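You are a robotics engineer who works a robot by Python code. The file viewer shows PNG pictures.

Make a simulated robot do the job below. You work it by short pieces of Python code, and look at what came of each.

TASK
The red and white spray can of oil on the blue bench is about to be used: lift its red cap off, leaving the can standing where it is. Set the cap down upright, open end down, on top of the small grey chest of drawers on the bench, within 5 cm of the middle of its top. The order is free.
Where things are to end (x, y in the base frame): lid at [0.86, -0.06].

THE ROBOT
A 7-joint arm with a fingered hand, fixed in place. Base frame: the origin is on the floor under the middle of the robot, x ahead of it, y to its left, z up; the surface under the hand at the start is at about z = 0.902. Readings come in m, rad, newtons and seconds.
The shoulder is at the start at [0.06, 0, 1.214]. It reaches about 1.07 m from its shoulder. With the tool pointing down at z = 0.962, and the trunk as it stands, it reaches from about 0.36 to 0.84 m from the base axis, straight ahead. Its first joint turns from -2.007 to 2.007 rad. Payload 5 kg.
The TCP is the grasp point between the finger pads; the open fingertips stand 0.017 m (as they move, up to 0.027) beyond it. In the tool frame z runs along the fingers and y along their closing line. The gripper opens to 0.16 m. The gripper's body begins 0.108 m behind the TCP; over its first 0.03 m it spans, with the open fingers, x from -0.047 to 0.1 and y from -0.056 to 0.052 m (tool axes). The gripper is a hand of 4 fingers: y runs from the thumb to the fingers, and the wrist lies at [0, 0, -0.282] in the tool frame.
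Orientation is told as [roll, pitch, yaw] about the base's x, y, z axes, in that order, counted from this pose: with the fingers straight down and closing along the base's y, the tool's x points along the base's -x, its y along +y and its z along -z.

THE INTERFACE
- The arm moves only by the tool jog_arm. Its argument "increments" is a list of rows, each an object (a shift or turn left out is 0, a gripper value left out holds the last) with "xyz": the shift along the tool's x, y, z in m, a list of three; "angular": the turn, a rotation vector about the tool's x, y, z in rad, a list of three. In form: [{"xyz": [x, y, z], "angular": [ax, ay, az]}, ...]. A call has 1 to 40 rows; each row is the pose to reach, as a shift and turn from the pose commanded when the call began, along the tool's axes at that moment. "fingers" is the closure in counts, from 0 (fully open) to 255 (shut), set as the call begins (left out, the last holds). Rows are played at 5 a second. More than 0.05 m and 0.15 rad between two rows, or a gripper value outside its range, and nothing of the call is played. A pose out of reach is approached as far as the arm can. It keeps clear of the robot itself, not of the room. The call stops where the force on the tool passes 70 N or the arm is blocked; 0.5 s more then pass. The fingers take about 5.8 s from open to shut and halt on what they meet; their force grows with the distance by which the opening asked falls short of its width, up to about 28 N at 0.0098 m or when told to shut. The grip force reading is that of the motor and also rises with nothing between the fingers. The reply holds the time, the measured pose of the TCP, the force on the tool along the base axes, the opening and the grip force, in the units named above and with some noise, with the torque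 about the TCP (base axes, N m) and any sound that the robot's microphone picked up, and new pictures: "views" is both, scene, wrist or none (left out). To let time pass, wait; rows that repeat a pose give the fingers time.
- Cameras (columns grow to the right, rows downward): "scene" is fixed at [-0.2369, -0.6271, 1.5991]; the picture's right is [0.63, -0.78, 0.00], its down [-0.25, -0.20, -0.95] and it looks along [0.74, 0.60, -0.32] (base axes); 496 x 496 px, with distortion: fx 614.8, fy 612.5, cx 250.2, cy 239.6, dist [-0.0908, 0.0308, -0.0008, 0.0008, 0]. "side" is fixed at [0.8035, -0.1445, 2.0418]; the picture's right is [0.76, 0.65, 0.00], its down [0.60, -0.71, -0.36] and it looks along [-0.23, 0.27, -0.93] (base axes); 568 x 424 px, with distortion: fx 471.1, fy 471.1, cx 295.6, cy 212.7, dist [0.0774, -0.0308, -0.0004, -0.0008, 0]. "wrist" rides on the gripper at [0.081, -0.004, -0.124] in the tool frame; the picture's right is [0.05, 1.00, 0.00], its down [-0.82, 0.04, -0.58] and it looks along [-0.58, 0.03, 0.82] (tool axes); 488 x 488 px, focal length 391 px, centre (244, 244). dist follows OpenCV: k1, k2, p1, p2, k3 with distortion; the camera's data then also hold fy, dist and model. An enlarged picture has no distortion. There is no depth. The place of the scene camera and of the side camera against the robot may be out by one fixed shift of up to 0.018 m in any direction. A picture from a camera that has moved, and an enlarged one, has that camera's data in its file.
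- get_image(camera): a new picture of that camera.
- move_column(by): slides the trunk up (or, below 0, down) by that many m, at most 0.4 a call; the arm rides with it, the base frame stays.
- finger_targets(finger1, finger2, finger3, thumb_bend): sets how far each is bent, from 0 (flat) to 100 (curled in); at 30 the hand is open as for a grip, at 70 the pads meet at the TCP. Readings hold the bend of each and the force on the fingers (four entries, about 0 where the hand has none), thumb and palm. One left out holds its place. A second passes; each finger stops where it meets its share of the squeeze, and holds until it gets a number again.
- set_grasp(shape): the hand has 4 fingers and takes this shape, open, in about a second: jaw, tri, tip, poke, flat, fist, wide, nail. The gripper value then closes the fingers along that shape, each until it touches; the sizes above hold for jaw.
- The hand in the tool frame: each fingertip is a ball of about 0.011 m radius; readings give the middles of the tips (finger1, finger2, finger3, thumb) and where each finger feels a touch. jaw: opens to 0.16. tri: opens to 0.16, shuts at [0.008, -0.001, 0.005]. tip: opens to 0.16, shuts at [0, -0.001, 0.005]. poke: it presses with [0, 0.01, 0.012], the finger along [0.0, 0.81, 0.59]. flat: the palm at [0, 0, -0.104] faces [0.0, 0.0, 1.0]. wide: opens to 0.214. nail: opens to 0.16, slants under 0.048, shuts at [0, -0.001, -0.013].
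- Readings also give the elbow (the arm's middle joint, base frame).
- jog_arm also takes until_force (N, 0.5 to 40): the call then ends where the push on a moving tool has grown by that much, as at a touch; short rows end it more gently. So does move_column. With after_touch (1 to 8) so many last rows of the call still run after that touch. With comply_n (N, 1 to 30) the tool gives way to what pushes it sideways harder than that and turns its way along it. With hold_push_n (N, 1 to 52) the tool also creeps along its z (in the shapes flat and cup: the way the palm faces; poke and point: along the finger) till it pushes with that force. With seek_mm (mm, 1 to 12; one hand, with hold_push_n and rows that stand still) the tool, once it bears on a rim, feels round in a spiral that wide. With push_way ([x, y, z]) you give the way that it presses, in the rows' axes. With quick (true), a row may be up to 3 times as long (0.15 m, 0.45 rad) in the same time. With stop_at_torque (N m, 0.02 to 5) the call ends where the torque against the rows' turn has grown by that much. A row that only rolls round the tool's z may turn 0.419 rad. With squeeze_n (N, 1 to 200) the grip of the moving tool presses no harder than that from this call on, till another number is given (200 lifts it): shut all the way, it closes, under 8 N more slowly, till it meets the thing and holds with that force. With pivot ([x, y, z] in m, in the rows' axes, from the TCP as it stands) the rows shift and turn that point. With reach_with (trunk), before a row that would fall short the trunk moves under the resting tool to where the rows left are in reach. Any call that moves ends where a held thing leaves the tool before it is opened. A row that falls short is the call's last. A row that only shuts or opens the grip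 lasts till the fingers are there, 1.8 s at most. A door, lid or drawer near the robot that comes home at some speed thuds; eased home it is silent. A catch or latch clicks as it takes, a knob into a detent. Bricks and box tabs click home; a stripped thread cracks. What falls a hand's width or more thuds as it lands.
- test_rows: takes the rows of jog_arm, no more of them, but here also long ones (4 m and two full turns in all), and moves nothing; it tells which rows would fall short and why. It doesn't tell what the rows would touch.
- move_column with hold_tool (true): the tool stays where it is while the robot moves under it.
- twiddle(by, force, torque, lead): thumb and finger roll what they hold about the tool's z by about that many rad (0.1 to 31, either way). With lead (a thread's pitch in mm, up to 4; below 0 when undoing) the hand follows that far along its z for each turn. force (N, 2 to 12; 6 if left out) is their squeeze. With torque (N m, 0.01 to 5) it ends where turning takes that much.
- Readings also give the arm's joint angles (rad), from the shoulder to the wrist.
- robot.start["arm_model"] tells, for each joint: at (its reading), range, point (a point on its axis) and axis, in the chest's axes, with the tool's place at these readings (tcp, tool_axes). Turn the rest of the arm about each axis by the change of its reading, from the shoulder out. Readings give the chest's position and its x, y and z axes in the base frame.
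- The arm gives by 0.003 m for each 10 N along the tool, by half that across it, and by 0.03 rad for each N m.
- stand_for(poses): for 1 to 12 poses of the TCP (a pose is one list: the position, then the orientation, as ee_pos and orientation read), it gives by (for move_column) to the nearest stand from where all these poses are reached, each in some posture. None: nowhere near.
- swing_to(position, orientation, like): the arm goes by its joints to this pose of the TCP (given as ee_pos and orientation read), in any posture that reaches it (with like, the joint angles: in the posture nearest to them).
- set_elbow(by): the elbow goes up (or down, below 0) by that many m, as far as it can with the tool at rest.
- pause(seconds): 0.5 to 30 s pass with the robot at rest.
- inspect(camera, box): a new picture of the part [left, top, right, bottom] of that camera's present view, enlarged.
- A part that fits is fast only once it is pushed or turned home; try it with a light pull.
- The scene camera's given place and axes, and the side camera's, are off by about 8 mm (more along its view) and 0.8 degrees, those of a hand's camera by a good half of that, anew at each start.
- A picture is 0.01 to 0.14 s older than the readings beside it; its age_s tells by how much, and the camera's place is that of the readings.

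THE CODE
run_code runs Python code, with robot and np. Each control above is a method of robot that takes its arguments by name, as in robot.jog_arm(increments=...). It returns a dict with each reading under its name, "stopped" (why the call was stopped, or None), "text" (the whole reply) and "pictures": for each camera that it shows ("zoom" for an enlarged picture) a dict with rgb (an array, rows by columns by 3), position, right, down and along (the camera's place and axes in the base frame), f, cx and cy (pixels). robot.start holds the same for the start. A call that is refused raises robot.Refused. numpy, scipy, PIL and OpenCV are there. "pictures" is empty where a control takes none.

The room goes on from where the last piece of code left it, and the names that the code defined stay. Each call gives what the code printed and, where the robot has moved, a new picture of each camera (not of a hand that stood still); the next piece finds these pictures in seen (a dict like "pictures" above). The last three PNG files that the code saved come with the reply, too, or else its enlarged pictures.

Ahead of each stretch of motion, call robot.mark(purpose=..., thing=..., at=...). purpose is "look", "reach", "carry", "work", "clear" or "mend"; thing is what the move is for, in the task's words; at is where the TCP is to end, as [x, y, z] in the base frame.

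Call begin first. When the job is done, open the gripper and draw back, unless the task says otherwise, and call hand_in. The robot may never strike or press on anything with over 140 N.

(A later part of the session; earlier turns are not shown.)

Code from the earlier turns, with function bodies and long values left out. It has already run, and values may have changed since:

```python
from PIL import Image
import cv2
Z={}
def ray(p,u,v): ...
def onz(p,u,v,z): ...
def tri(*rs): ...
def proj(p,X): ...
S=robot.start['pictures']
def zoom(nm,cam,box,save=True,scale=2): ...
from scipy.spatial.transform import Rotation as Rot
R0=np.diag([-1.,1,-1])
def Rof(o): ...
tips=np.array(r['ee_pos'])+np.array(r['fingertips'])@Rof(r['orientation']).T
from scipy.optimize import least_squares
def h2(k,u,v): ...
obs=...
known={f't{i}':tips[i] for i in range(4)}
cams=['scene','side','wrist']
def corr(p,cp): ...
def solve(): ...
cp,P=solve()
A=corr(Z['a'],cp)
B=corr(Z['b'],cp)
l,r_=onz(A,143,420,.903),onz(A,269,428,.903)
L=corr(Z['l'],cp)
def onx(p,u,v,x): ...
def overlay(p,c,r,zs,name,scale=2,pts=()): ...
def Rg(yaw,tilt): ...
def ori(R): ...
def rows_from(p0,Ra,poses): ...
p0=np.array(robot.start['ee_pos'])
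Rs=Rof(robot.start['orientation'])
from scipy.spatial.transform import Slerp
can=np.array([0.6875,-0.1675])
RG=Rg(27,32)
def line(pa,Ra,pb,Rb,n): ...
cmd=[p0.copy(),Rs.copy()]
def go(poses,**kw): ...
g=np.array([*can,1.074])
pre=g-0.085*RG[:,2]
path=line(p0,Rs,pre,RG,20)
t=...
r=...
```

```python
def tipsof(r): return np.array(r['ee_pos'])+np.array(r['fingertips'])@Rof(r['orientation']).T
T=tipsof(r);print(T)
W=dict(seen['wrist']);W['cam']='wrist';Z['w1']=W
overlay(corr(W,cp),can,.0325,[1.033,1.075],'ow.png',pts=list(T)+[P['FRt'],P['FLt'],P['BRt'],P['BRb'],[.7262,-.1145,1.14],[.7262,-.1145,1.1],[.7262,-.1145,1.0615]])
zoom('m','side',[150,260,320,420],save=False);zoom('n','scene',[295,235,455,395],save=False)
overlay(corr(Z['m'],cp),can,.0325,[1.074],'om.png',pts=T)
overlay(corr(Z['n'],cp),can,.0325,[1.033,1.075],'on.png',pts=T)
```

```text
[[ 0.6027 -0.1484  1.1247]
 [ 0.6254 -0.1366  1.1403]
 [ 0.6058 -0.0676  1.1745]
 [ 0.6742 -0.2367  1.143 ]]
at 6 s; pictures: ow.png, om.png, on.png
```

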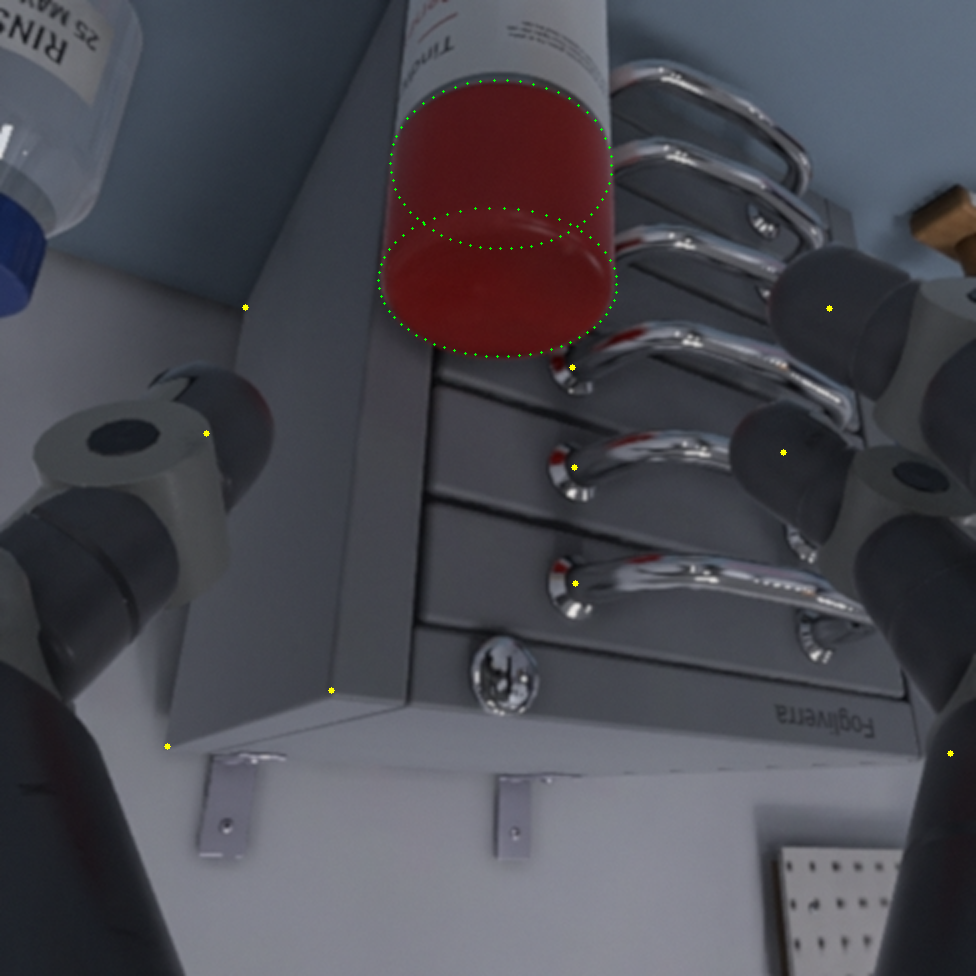

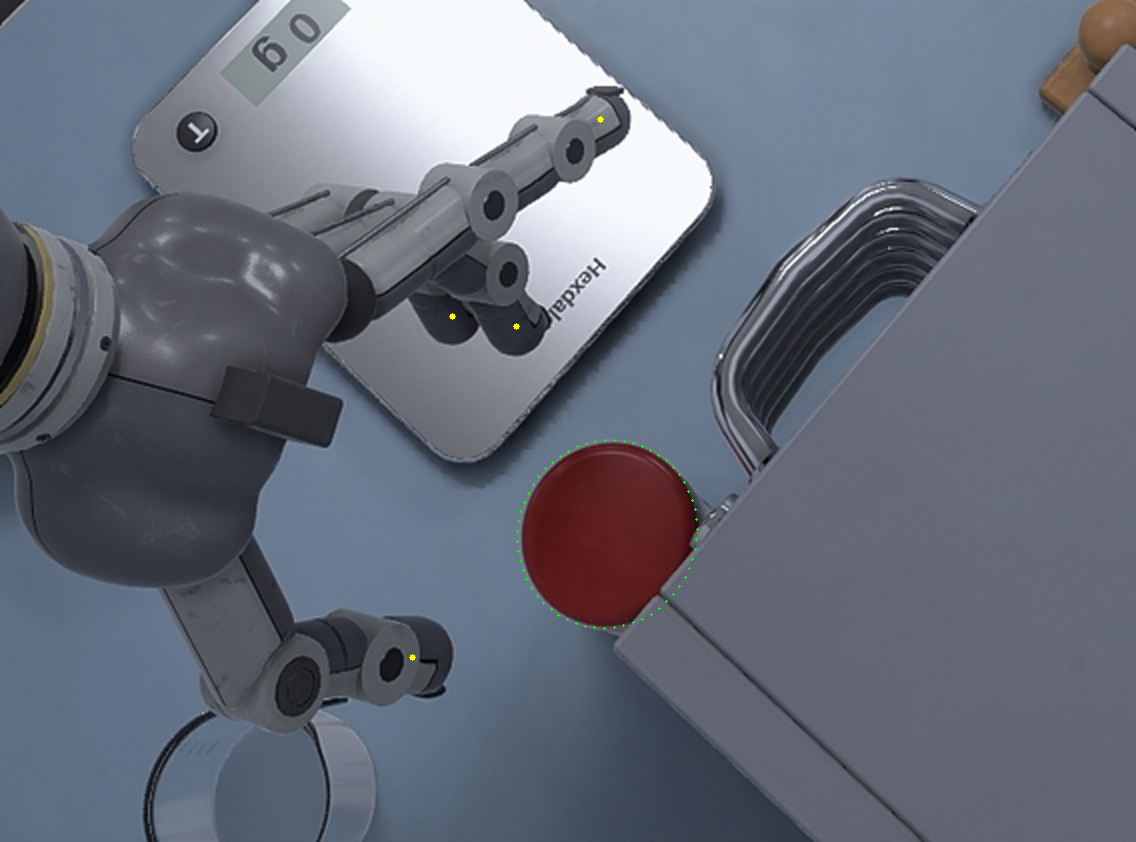

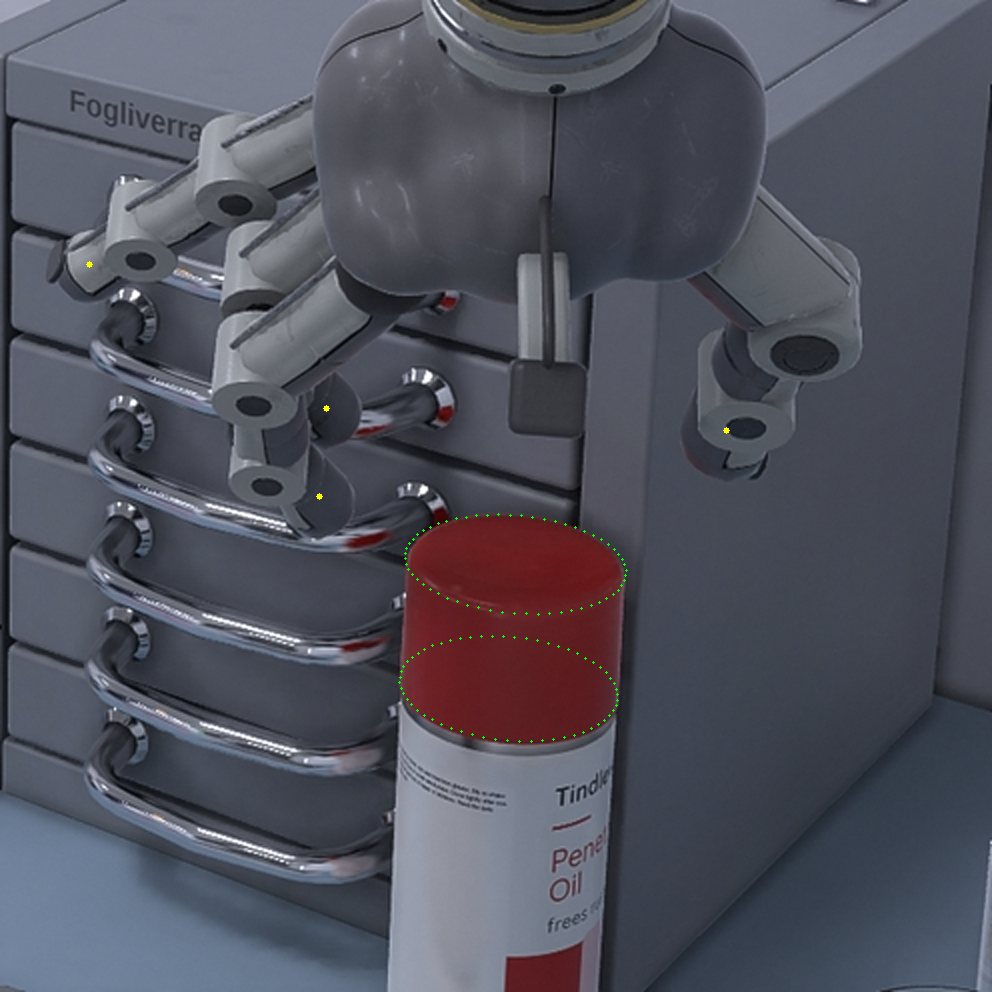

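```python
can=np.array([0.6872,-0.167])
fw=np.array([np.cos(np.radians(27)),np.sin(np.radians(27)),0])
g=np.array([*can,1.066])+0.003*fw+0.0002*RG[:,1]
path=line(cmd[0],RG,g,RG,8)
t=robot.test_rows(increments=rows_from(cmd[0],cmd[1],path+[(g+[0,0,.06],RG),(g+[-.02,0,.19],RG),(np.array([.86,-.06,1.25]),RG),(np.array([.86,-.06,1.21]),RG)]))['text'];print(t)
if t.startswith('every row'):
    robot.mark(purpose='reach',thing='red cap of the spray can',at=g.tolist())
    r=go(path)
    T=tipsof(r);print(g,T,np.linalg.norm(T[:,:2]-can,axis=1))
    if not r['stopped'] and np.linalg.norm(np.array(r['ee_pos'])-g)<0.003 and np.linalg.norm(r['ft_force'])<2.5:
        r=go([(g,RG)],fingers=255,squeeze_n=10)
        T=tipsof(r);print(T,np.linalg.norm(T[:,:2]-can,axis=1))
zoom('n','scene',[305,270,465,430]);zoom('m','side',[170,270,330,420]);
```

```text
every row is in reach
fingertips at the last pose, as now bent (base frame): [[0.815, -0.021, 1.189], [0.838, -0.009, 1.205], [0.819, 0.06, 1.239], [0.888, -0.109, 1.207]]
time_s: 7.7
ee_pos: [0.6896, -0.1655, 1.0647]
orientation: [-0.004, -0.558, 0.475]
ft_force: [-0.7, -0.6, 0.7]
ft_torque: [0.02, 0.01, 0.04]
opening: 0.0884
finger_force: 0.0
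shape: tri
bend: [48.0, 48.0, 2.0, 48.0]
finger forces: [0.1, 0.0, 0.0, 0.0, 0.1, 0.0]
fingertips: [[0.0297, 0.0544, 0.0061], [-0.0003, 0.0546, 0.0064], [-0.0304, 0.1248, -0.0153], [0.0003, -0.0568, 0.0032]]
joint angles: [0.956, 0.616, 0.679, 1.768, -0.026, 0.593, -2.738]
elbow: [0.2233, -0.1926, 1.5123]
joints allow a turn about the tool's z of: [6.283, -0.873]
trunk travel left (down, up): [-0.823, 0.167]
chest position: [0.001, 0.0003, 1.2152]
chest axes: [[1.0, 0.0, 0.0], [0.0, 1.0, 0.0], [0.0, 0.0, 1.0]]
[ 0.6898 -0.1655  1.066 ] [[ 0.6453 -0.1271  1.0436]
 [ 0.668  -0.1152  1.0592]
 [ 0.6485 -0.0463  1.0934]
 [ 0.7168 -0.2154  1.062 ]] [0.0578 0.0552 0.1268 0.0567]
time_s: 10.0
ee_pos: [0.6896, -0.1653, 1.0645]
orientation: [-0.001, -0.558, 0.474]
ft_force: [-0.8, -0.2, 1.2]
mean force: [-0.01, 0.01, 0.04]
ft_torque: [0.08, -0.01, 0.0]
opening: 0.0586
finger_force: 10.3
shape: tri
bend: [58.0, 55.0, 12.0, 55.0]
finger forces: [3.9, 4.5, 0.0, 0.1, 8.5, 0.0]
fingertips: [[0.0296, 0.0363, 0.0063], [0.0003, 0.0403, 0.0065], [-0.0302, 0.1122, -0.0044], [0.0003, -0.0433, 0.0037]]
touch: [[0.0281, 0.0286, 0.0088], [-0.0001, 0.032, 0.0061], -, [-0.0002, -0.0326, 0.0034]]
joint angles: [0.956, 0.618, 0.679, 1.768, -0.026, 0.595, -2.738]
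elbow: [0.2233, -0.1926, 1.5123]
joints allow a turn about the tool's z of: [6.283, -0.873]
trunk travel left (down, up): [-0.823, 0.167]
chest position: [0.0012, 0.0002, 1.2152]
chest axes: [[1.0, 0.0, -0.0002], [0.0, 1.0, 0.0001], [0.0002, -0.0001, 1.0]]
[[ 0.6537 -0.1429  1.0435]
 [ 0.6741 -0.128   1.0588]
 [ 0.6592 -0.0548  1.0841]
 [ 0.7109 -0.2031  1.0612]] [0.0413 0.0412 0.1156 0.0431]
at 10 s; pictures: scene, wrist, side, n.png, m.png
```

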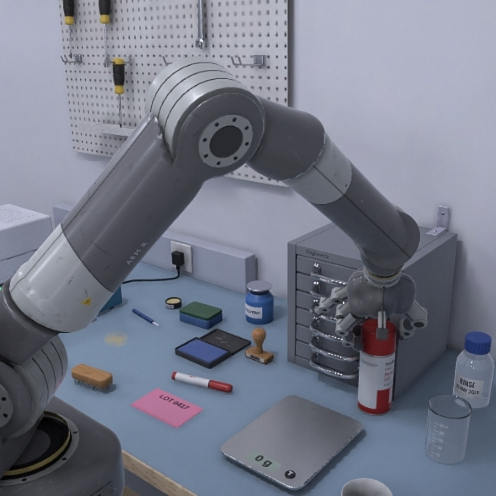

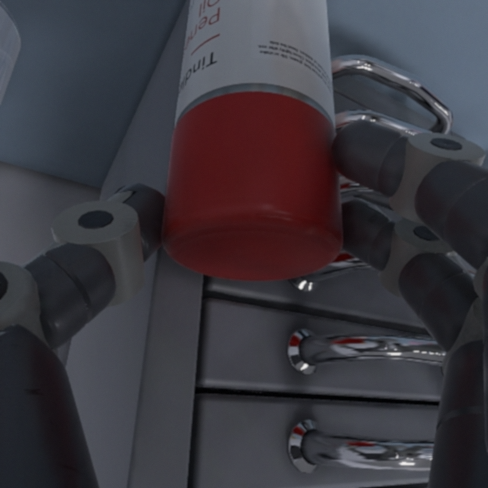

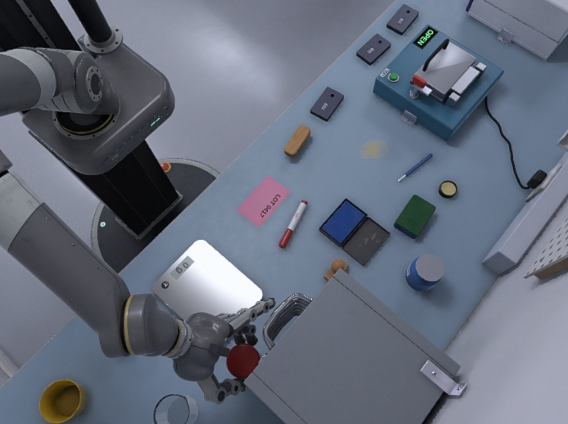

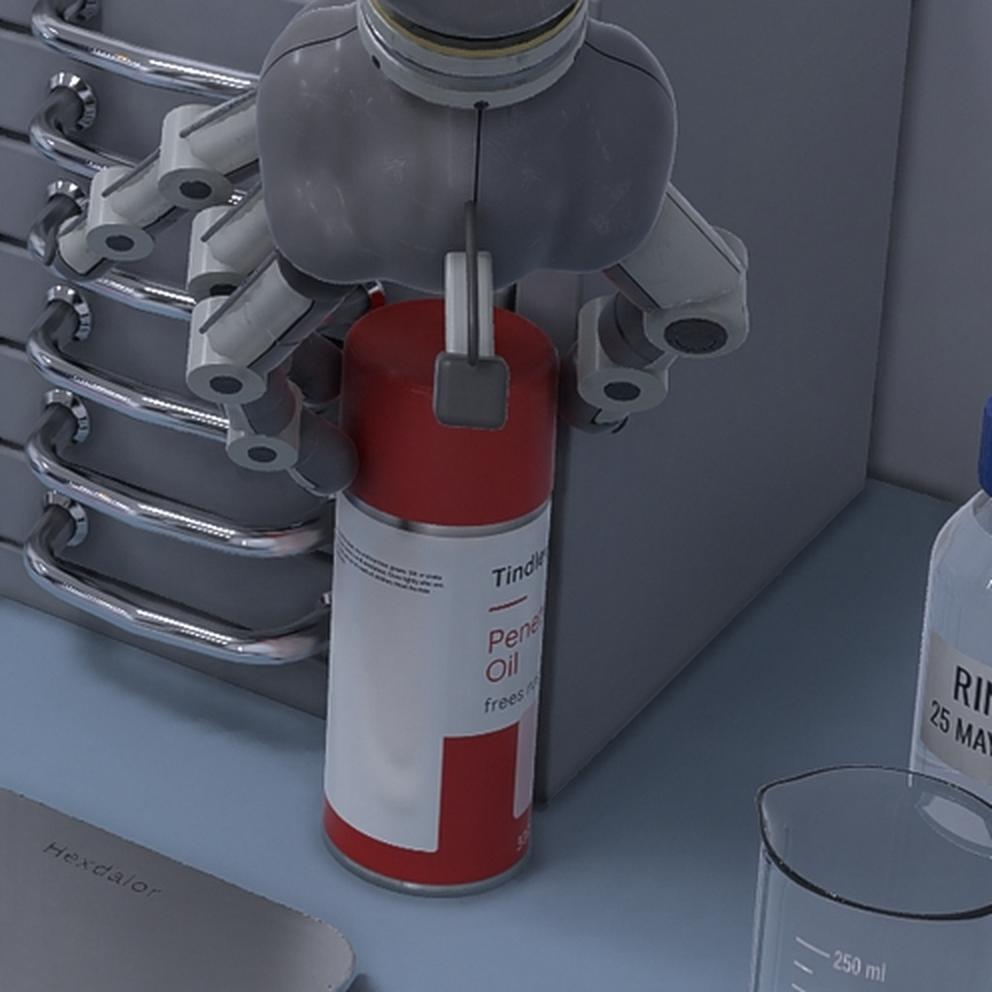

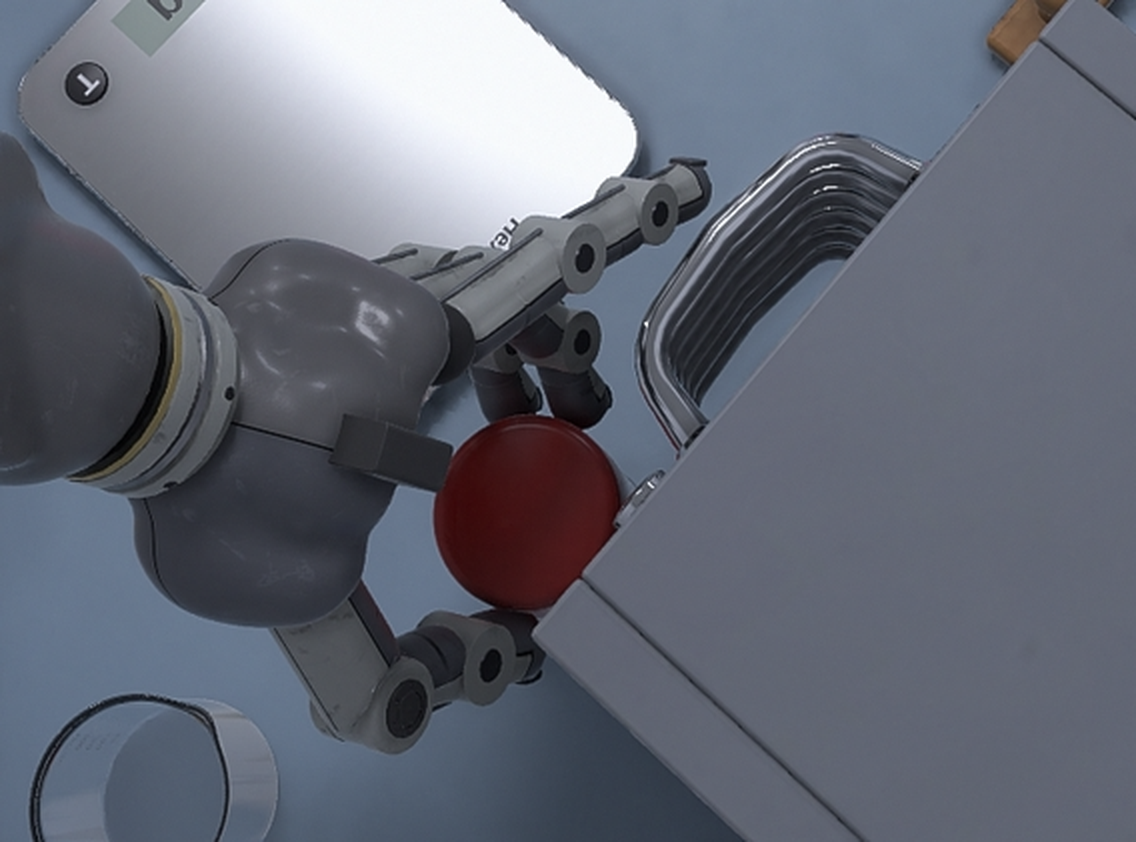

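```python
Wg=dict(seen['wrist']);rg=r
robot.mark(purpose='work',thing='red cap of the spray can',at=(g+[0,0,.016]).tolist())
r=go([(g+[0,0,z],RG) for z in (.001,.003,.005,.007,.010,.013,.016)])
zoom('n','scene',[305,270,465,430]);
```

```text
time_s: 11.8
ee_pos: [0.6896, -0.1644, 1.0813]
orientation: [-0.003, -0.558, 0.475]
ft_force: [-0.1, -0.2, -2.6]
ft_torque: [0.0, -0.04, 0.03]
opening: 0.0584
finger_force: 9.5
shape: tri
bend: [58.0, 55.0, 27.0, 55.0]
finger forces: [4.0, 4.4, 0.1, 0.0, 8.4, 0.1]
fingertips: [[0.0296, 0.0363, 0.0063], [0.0003, 0.0403, 0.0065], [-0.0306, 0.0948, 0.0052], [0.0003, -0.0433, 0.0037]]
touch: [[0.0278, 0.0283, 0.0077], [0.0003, 0.032, 0.0063], -, [0.0, -0.0326, 0.0042]]
joint angles: [0.962, 0.59, 0.688, 1.758, -0.031, 0.632, -2.738]
elbow: [0.2194, -0.1814, 1.5179]
joints allow a turn about the tool's z of: [6.283, -0.873]
trunk travel left (down, up): [-0.823, 0.167]
chest position: [0.0013, 0.0002, 1.2152]
chest axes: [[1.0, 0.0, -0.0003], [0.0, 1.0, 0.0], [0.0003, 0.0, 1.0]]
at 12 s; pictures: scene, wrist, side, n.png
```

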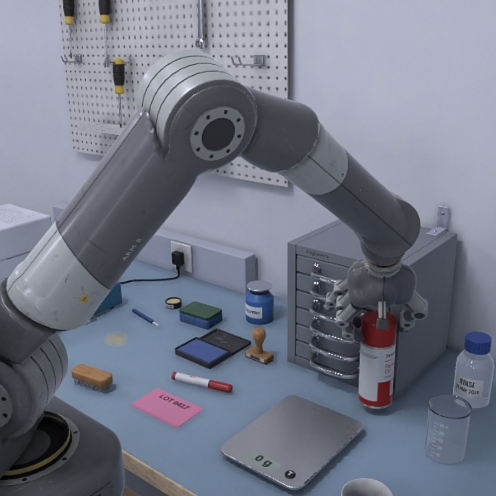

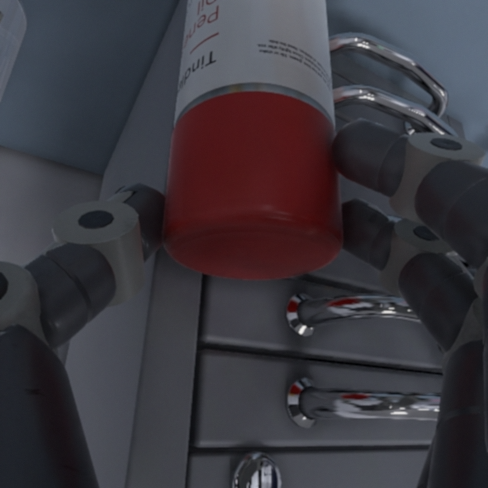

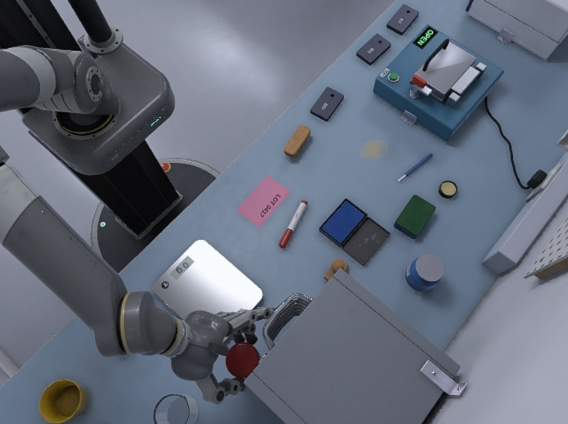

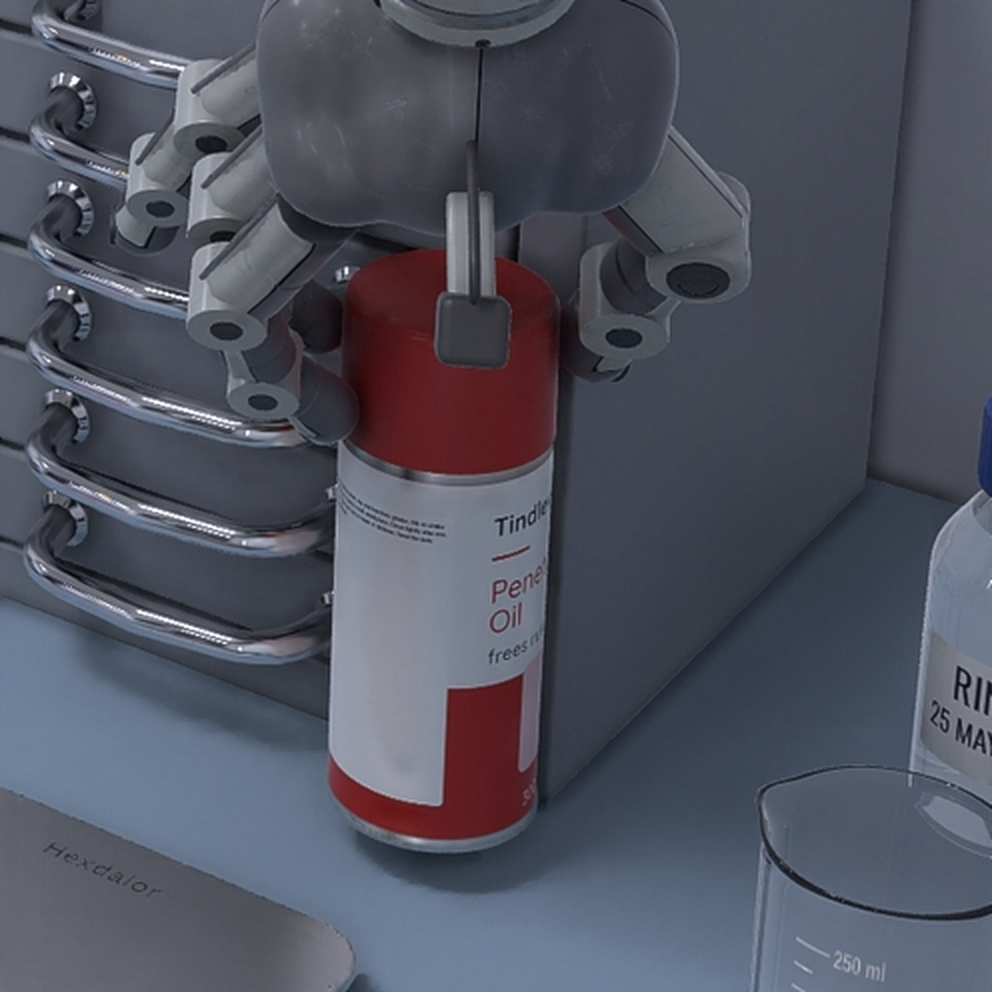

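```python
Wl=dict(seen['wrist'])
robot.mark(purpose='mend',thing='red cap of the spray can',at=cmd[0].tolist())
r=robot.finger_targets(finger3=2);print(r['text'])
W2=robot.get_image(camera='wrist')['pictures']['wrist']
def shift(a,b,box):
    l,t,rr,bb=box
    f=lambda p: cv2.cvtColor(np.ascontiguousarray(p['rgb'][t:bb,l:rr]),cv2.COLOR_RGB2GRAY).astype(np.float32)
    M=np.eye(2,3,dtype=np.float32)
    cc,M=cv2.findTransformECC(f(a),f(b),M,cv2.MOTION_TRANSLATION)
    return M[:,2],round(cc,3)
for nm,box in [('label',(190,5,230,70)),('small text',(250,30,325,70)),('seam',(200,80,300,105)),('cap top',(215,262,290,285))]:
    try: print(nm,shift(Wg,Wl,box),shift(Wl,W2,box))
    except Exception as e: print(nm,'fail')
zoom('p','wrist',[150,40,390,280]);zoom('n','scene',[335,290,420,375]);
```

```text
time_s: 12.8
ee_pos: [0.6897, -0.1646, 1.0811]
orientation: [-0.003, -0.558, 0.475]
ft_force: [-0.7, -0.5, -2.5]
mean force: [-0.07, 0.0, -3.18]
ft_torque: [0.01, -0.01, 0.0]
opening: 0.0691
finger_force: 8.5
shape: fingers
bend: [57.0, 55.0, 14.0, 55.0]
finger forces: [4.2, 4.4, 0.1, 0.1, 8.6, 0.2]
fingertips: [[0.0299, 0.036, 0.0074], [0.0, 0.0404, 0.006], [-0.0308, 0.1112, -0.004], [0.0003, -0.0433, 0.0037]]
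touch: [[0.0287, 0.0278, 0.0081], [-0.0005, 0.0323, 0.0061], -, [-0.0005, -0.0335, 0.0034]]
joint angles: [0.962, 0.59, 0.688, 1.758, -0.031, 0.632, -2.738]
elbow: [0.2194, -0.1814, 1.5179]
trunk travel left (down, up): [-0.823, 0.167]
chest position: [0.0013, 0.0002, 1.2152]
chest axes: [[1.0, 0.0, -0.0003], [0.0, 1.0, 0.0001], [0.0003, -0.0001, 1.0]]
label (array([-1.0062, -1.2186], dtype=float32), 0.918) (array([-0.002 ,  1.2486], dtype=float32), 0.918)
small text (array([-0.1926, -1.0804], dtype=float32), 0.827) (array([-0.4875,  0.5568], dtype=float32), 0.992)
seam (array([-0.6632, -0.1916], dtype=float32), 0.975) (array([ 0.6711, -0.1188], dtype=float32), 0.987)
cap top (array([-2.9028, -1.7773], dtype=float32), 0.943) (array([4.1398, 0.5844], dtype=float32), 0.985)
at 13 s; pictures: scene, wrist, side, p.png, n.png
```

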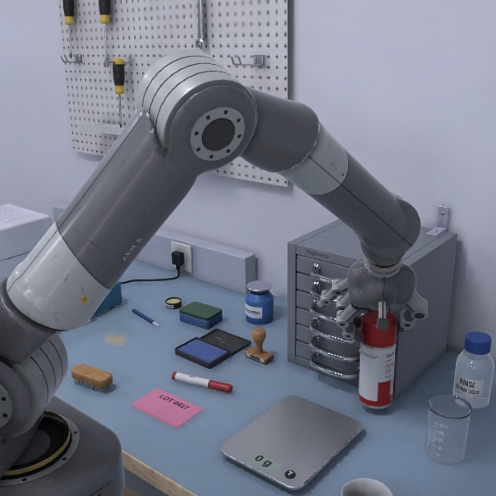

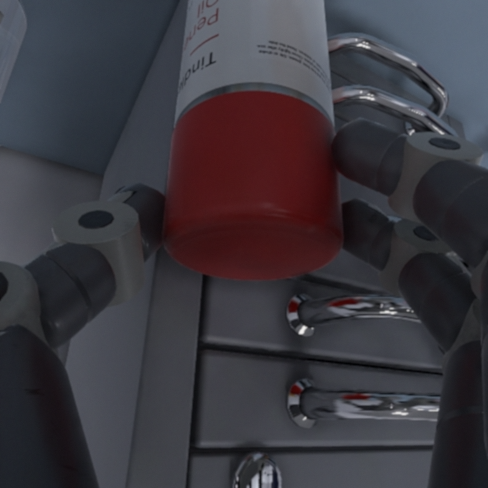

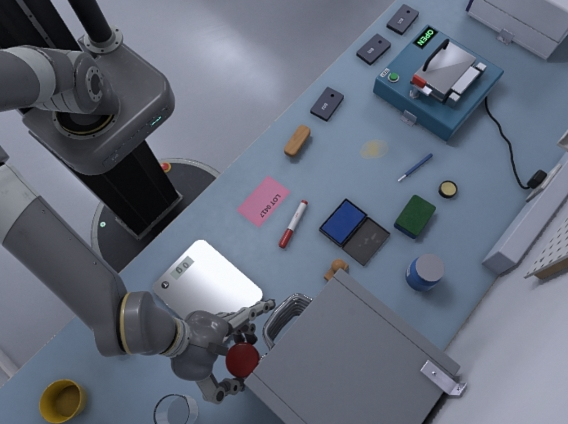

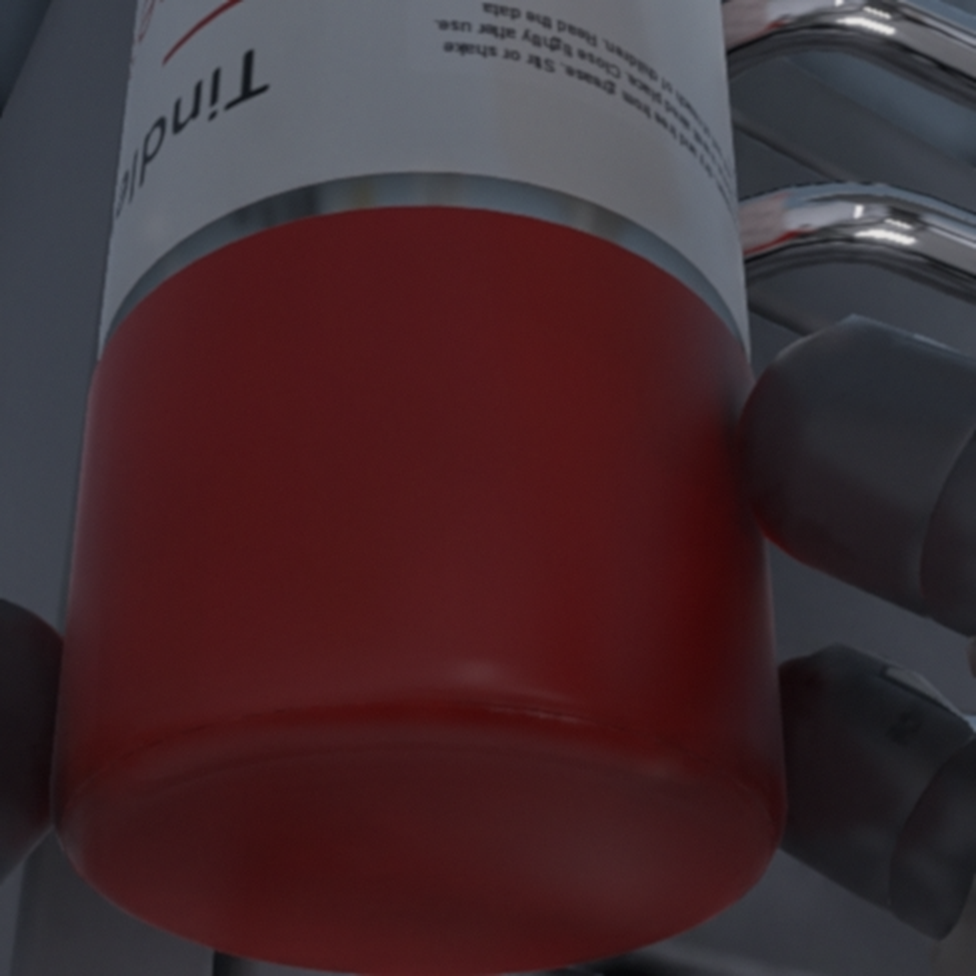

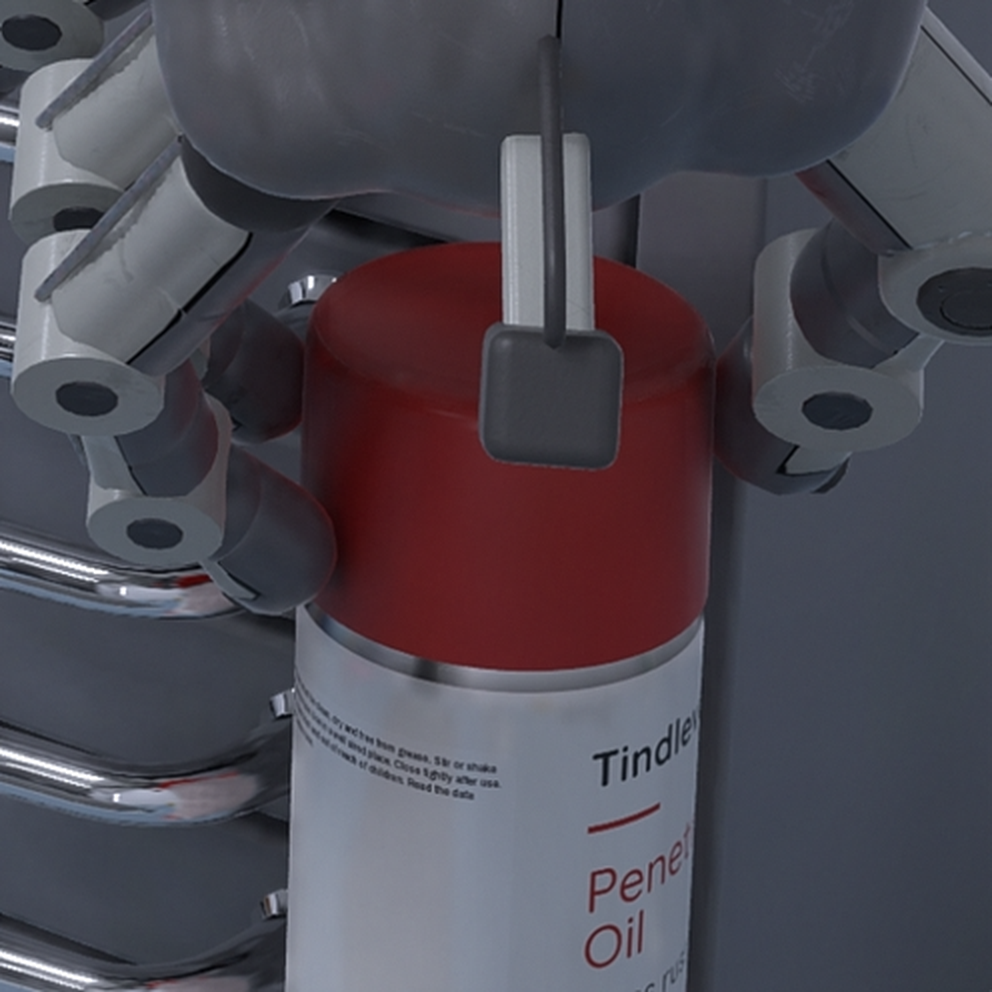

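```python
robot.mark(purpose='mend',thing='spray can',at=g.tolist())
r=go([(g+[0,0,z],RG) for z in (.013,.009,.005,.0025,.001,.0003)])
r=robot.finger_targets(finger1=50);print(r['text'])
zoom('n','scene',[305,270,465,430]);
```

```text
time_s: 14.3
ee_pos: [0.6909, -0.166, 1.0664]
orientation: [-0.003, -0.558, 0.475]
ft_force: [-1.1, -0.9, -4.3]
ft_torque: [0.03, 0.01, 0.02]
opening: 0.0691
finger_force: 8.8
shape: fingers
bend: [57.0, 55.0, 12.0, 55.0]
finger forces: [4.3, 4.5, 0.0, 0.1, 8.6, 0.0]
fingertips: [[0.0299, 0.036, 0.0074], [0.0, 0.0404, 0.006], [-0.0303, 0.1131, -0.005], [0.0003, -0.0433, 0.0037]]
touch: [[0.0273, 0.0277, 0.0079], [-0.0003, 0.0315, 0.006], -, [-0.0003, -0.0327, 0.0046]]
joint angles: [0.96, 0.616, 0.682, 1.766, -0.031, 0.599, -2.735]
elbow: [0.2208, -0.1881, 1.5112]
joints allow a turn about the tool's z of: [6.283, -0.873]
trunk travel left (down, up): [-0.823, 0.167]
chest position: [0.0014, 0.0002, 1.2152]
chest axes: [[1.0, 0.0, -0.0004], [0.0, 1.0, 0.0001], [0.0004, -0.0001, 1.0]]
time_s: 15.2
ee_pos: [0.6908, -0.166, 1.0666]
orientation: [-0.003, -0.558, 0.475]
ft_force: [-0.3, 0.9, -3.5]
mean force: [-0.24, -0.2, -2.94]
ft_torque: [0.0, 0.03, 0.0]
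opening: 0.0771
finger_force: 7.3
shape: fingers
bend: [52.0, 54.0, 2.0, 55.0]
finger forces: [0.1, 7.2, 0.0, 0.0, 7.0, 0.0]
fingertips: [[0.0292, 0.0461, 0.0071], [-0.0008, 0.0414, 0.0058], [-0.0301, 0.1244, -0.0147], [0.0002, -0.0406, 0.0038]]
touch: [-, [0.0, 0.0347, 0.0061], -, [0.0001, -0.0305, 0.0036]]
joint angles: [0.958, 0.616, 0.682, 1.766, -0.031, 0.599, -2.735]
elbow: [0.2206, -0.1865, 1.5108]
trunk travel left (down, up): [-0.823, 0.167]
chest position: [0.0013, 0.0002, 1.2152]
chest axes: [[1.0, 0.0, -0.0003], [0.0, 1.0, 0.0001], [0.0003, -0.0001, 1.0]]
at 15 s; pictures: scene, wrist, side, n.png
```

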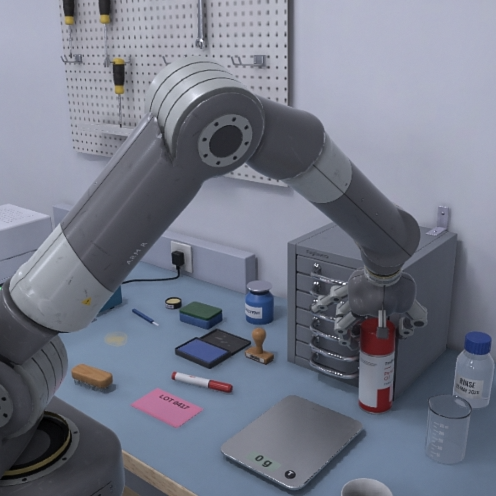

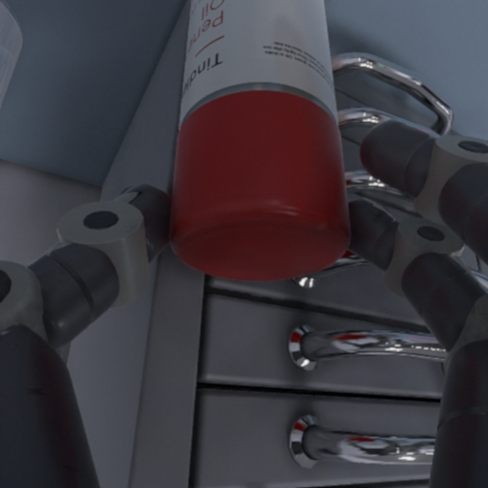

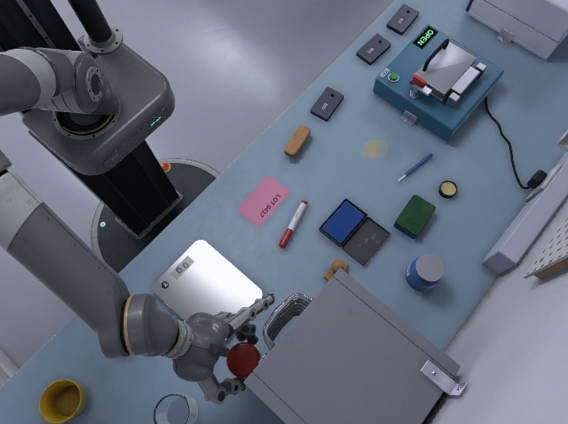

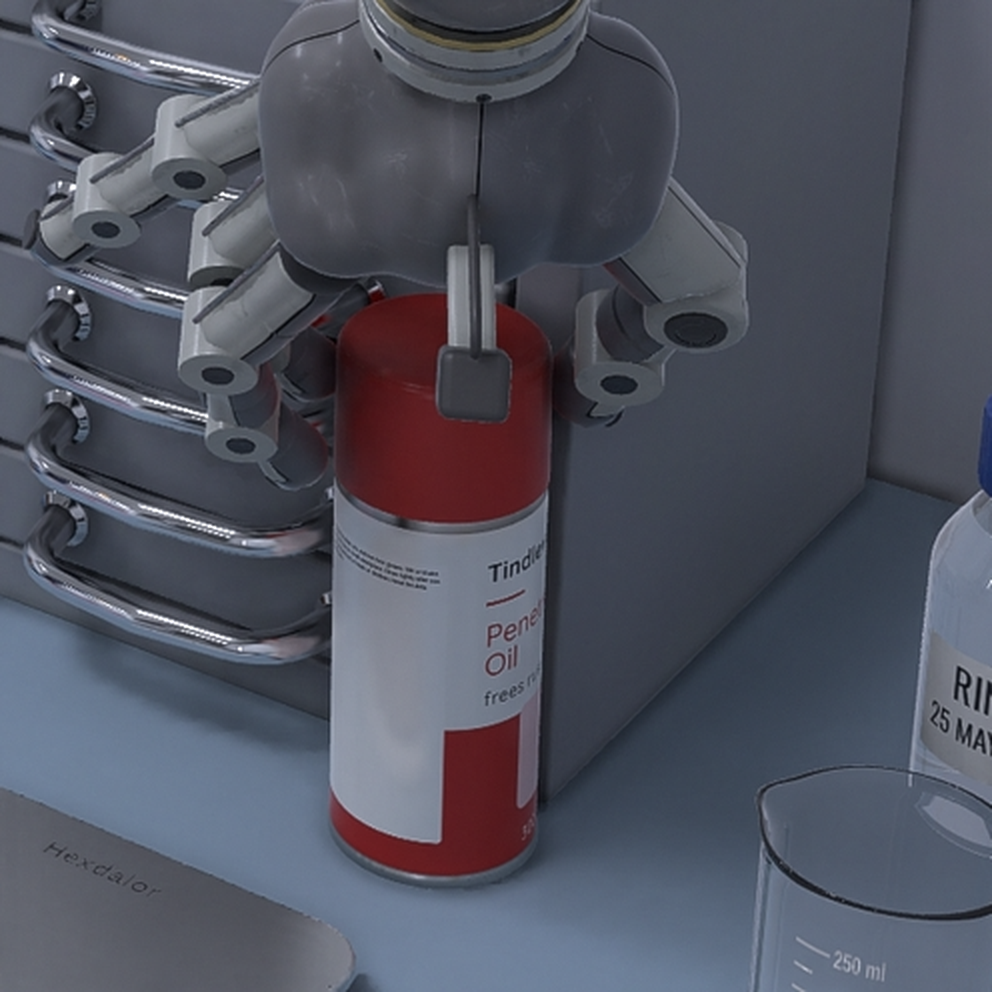

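```python
T=tipsof(r)
def ov2(p,T,name,rad=(.011,.011,.011,.013),circ=None):
    im=cv2.resize(np.ascontiguousarray(p['rgb']),None,fx=2,fy=2,interpolation=cv2.INTER_CUBIC)
    im=(255*(im/255.)**0.6).astype(np.uint8)
    for t,rr in zip(T,rad):
        d=t-p['position'];d/=np.linalg.norm(d);a=np.cross(d,[0,0,1]);a/=np.linalg.norm(a);b=np.cross(d,a)
        for th in np.linspace(0,2*np.pi,40):
            u=proj(p,t+rr*(a*np.cos(th)+b*np.sin(th)))*2
            cv2.circle(im,(int(u[0]),int(u[1])),1,(255,255,0),-1)
    Image.fromarray(im).save(name)
zoom('p','wrist',[100,20,430,350],save=False);ov2(corr(Z['p'],cp),T,'op.png')
zoom('m','side',[195,325,290,396],save=False);ov2(corr(Z['m'],cp),T,'om.png')
zoom('n','scene',[335,290,420,375],save=False);ov2(corr(Z['n'],cp),T,'on.png')
```

```text
at 15 s; pictures: op.png, om.png, on.png
```

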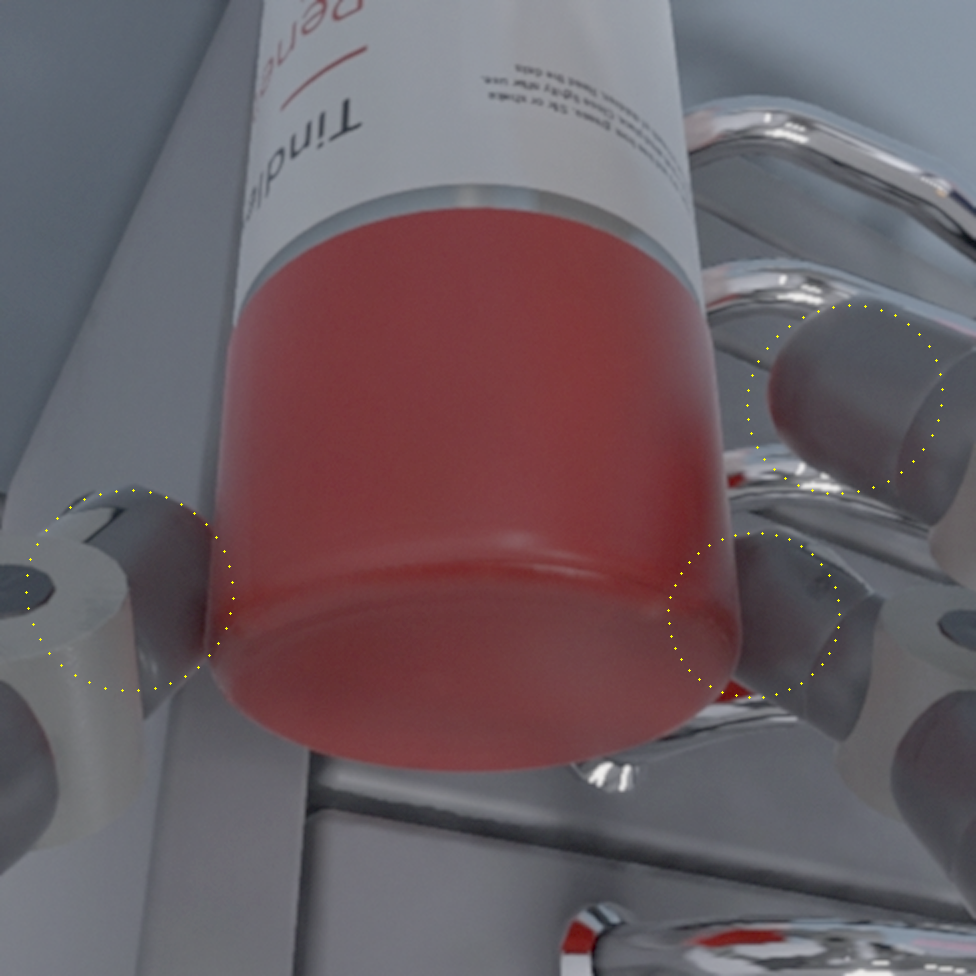

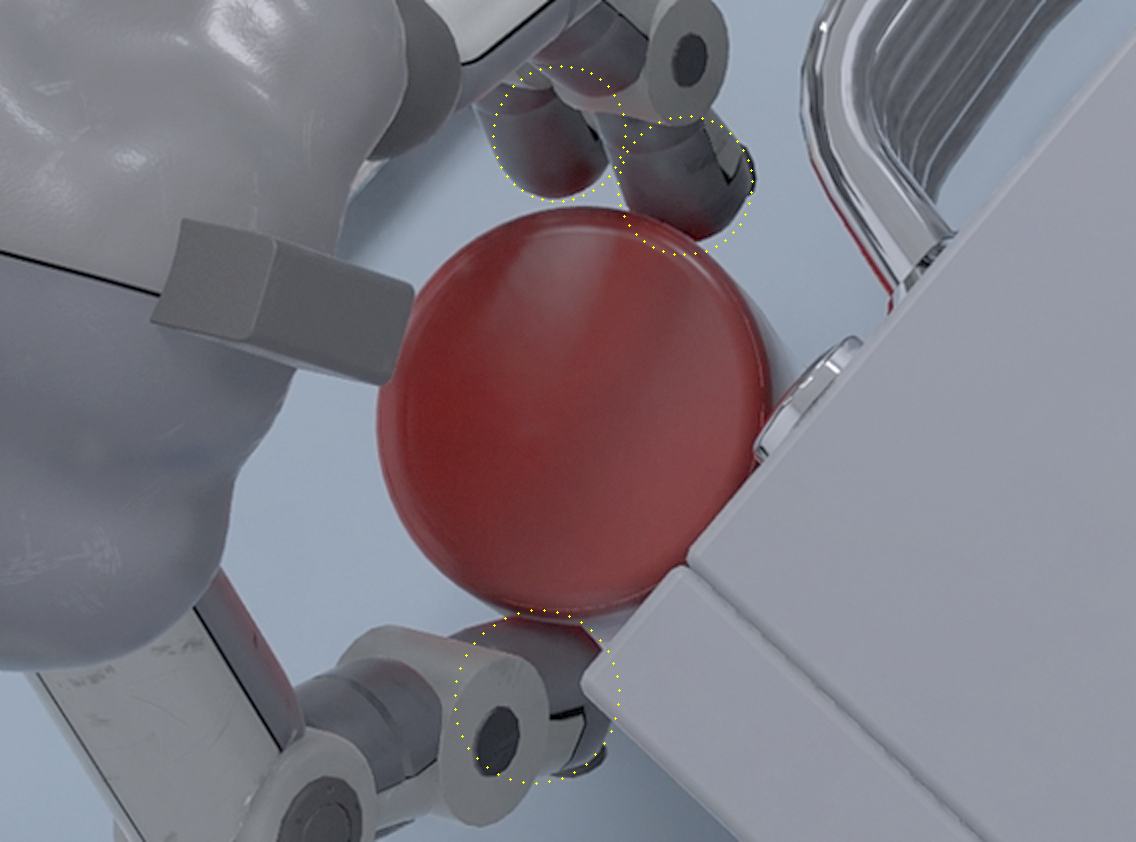

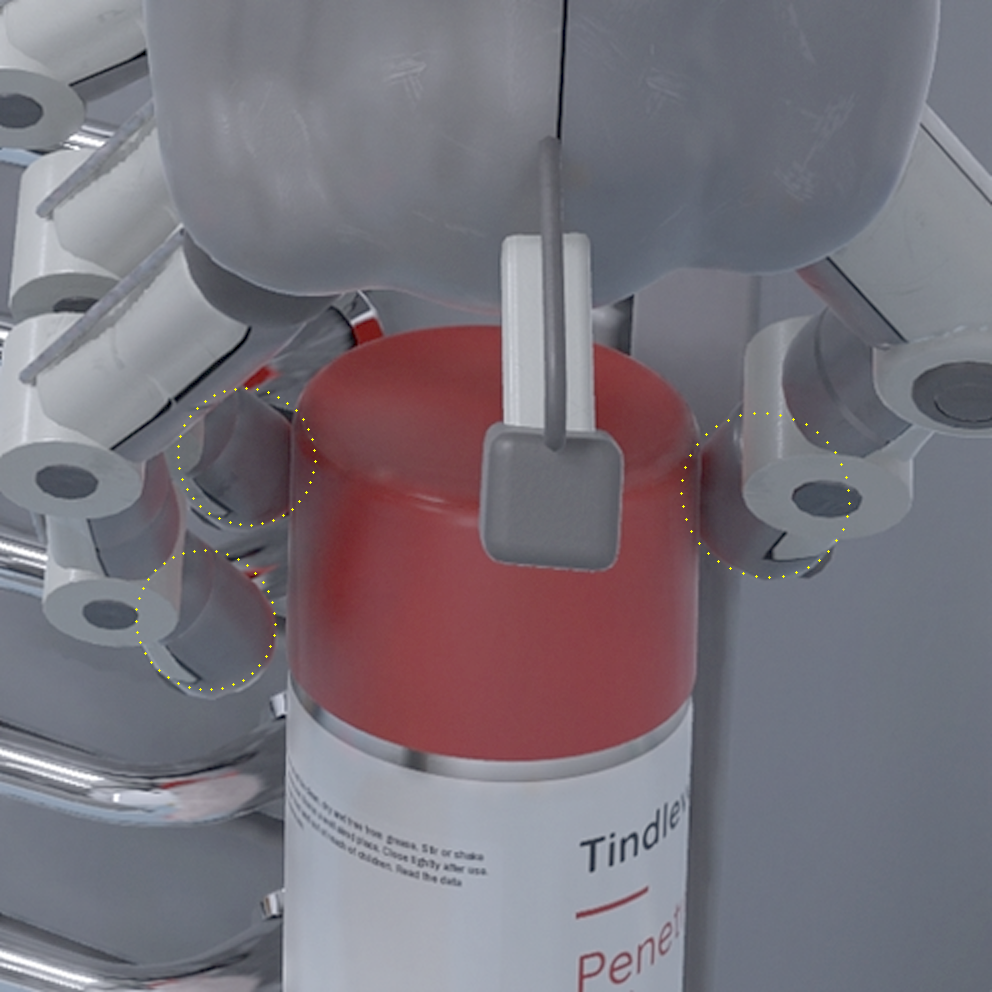

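```python
robot.mark(purpose='work',thing='red cap of the spray can',at=(g+[0,0,-.002]).tolist())
r=go([(g+[0,0,z],RG) for z in (-.001,-.002)],squeeze_n=22)
r=robot.finger_targets(finger1=70,finger2=70,thumb_bend=70);print(r['text'])
zoom('n','scene',[305,270,465,430]);
```

```text
time_s: 15.9
ee_pos: [0.6908, -0.1657, 1.0659]
orientation: [-0.002, -0.559, 0.475]
ft_force: [1.0, 0.1, 1.7]
ft_torque: [0.02, 0.0, 0.02]
opening: 0.0798
finger_force: 7.3
shape: fingers
bend: [51.0, 54.0, 1.0, 55.0]
finger forces: [0.0, 7.0, 0.1, 0.0, 7.7, 0.0]
fingertips: [[0.0304, 0.0492, 0.0075], [-0.0008, 0.0414, 0.0058], [-0.0301, 0.1244, -0.0147], [0.0004, -0.0412, 0.0032]]
touch: [-, [0.0, 0.0341, 0.0061], -, [0.0003, -0.0302, 0.004]]
joint angles: [0.96, 0.618, 0.682, 1.766, -0.03, 0.593, -2.735]
elbow: [0.2256, -0.1886, 1.5111]
joints allow a turn about the tool's z of: [6.283, -0.873]
trunk travel left (down, up): [-0.823, 0.167]
chest position: [0.0011, 0.0003, 1.2153]
chest axes: [[1.0, 0.0, -0.0001], [0.0, 1.0, 0.0], [0.0001, 0.0, 1.0]]
time_s: 17.0
ee_pos: [0.6907, -0.1668, 1.0675]
orientation: [-0.008, -0.561, 0.474]
ft_force: [1.7, -1.2, 6.9]
mean force: [1.22, -1.22, 5.15]
ft_torque: [0.01, -0.02, -0.02]
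opening: 0.069
finger_force: 8.0
shape: fingers
bend: [56.0, 53.0, 1.0, 59.0]
finger forces: [3.6, 4.1, 0.0, 0.1, 9.2, 0.0]
fingertips: [[0.03, 0.0377, 0.0101], [0.0001, 0.0432, 0.0083], [-0.0297, 0.1255, -0.0149], [0.0001, -0.0399, 0.0074]]
touch: [[0.0287, 0.0308, 0.0104], [0.0002, 0.0353, 0.0099], -, [0.0, -0.0306, 0.0068]]
joint angles: [0.962, 0.613, 0.684, 1.768, -0.03, 0.593, -2.735]
elbow: [0.2232, -0.1885, 1.5127]
trunk travel left (down, up): [-0.823, 0.167]
chest position: [0.0007, 0.0003, 1.2153]
chest axes: [[1.0, 0.0, 0.0003], [0.0, 1.0, 0.0], [-0.0003, 0.0, 1.0]]
at 17 s; pictures: scene, wrist, side, n.png
```

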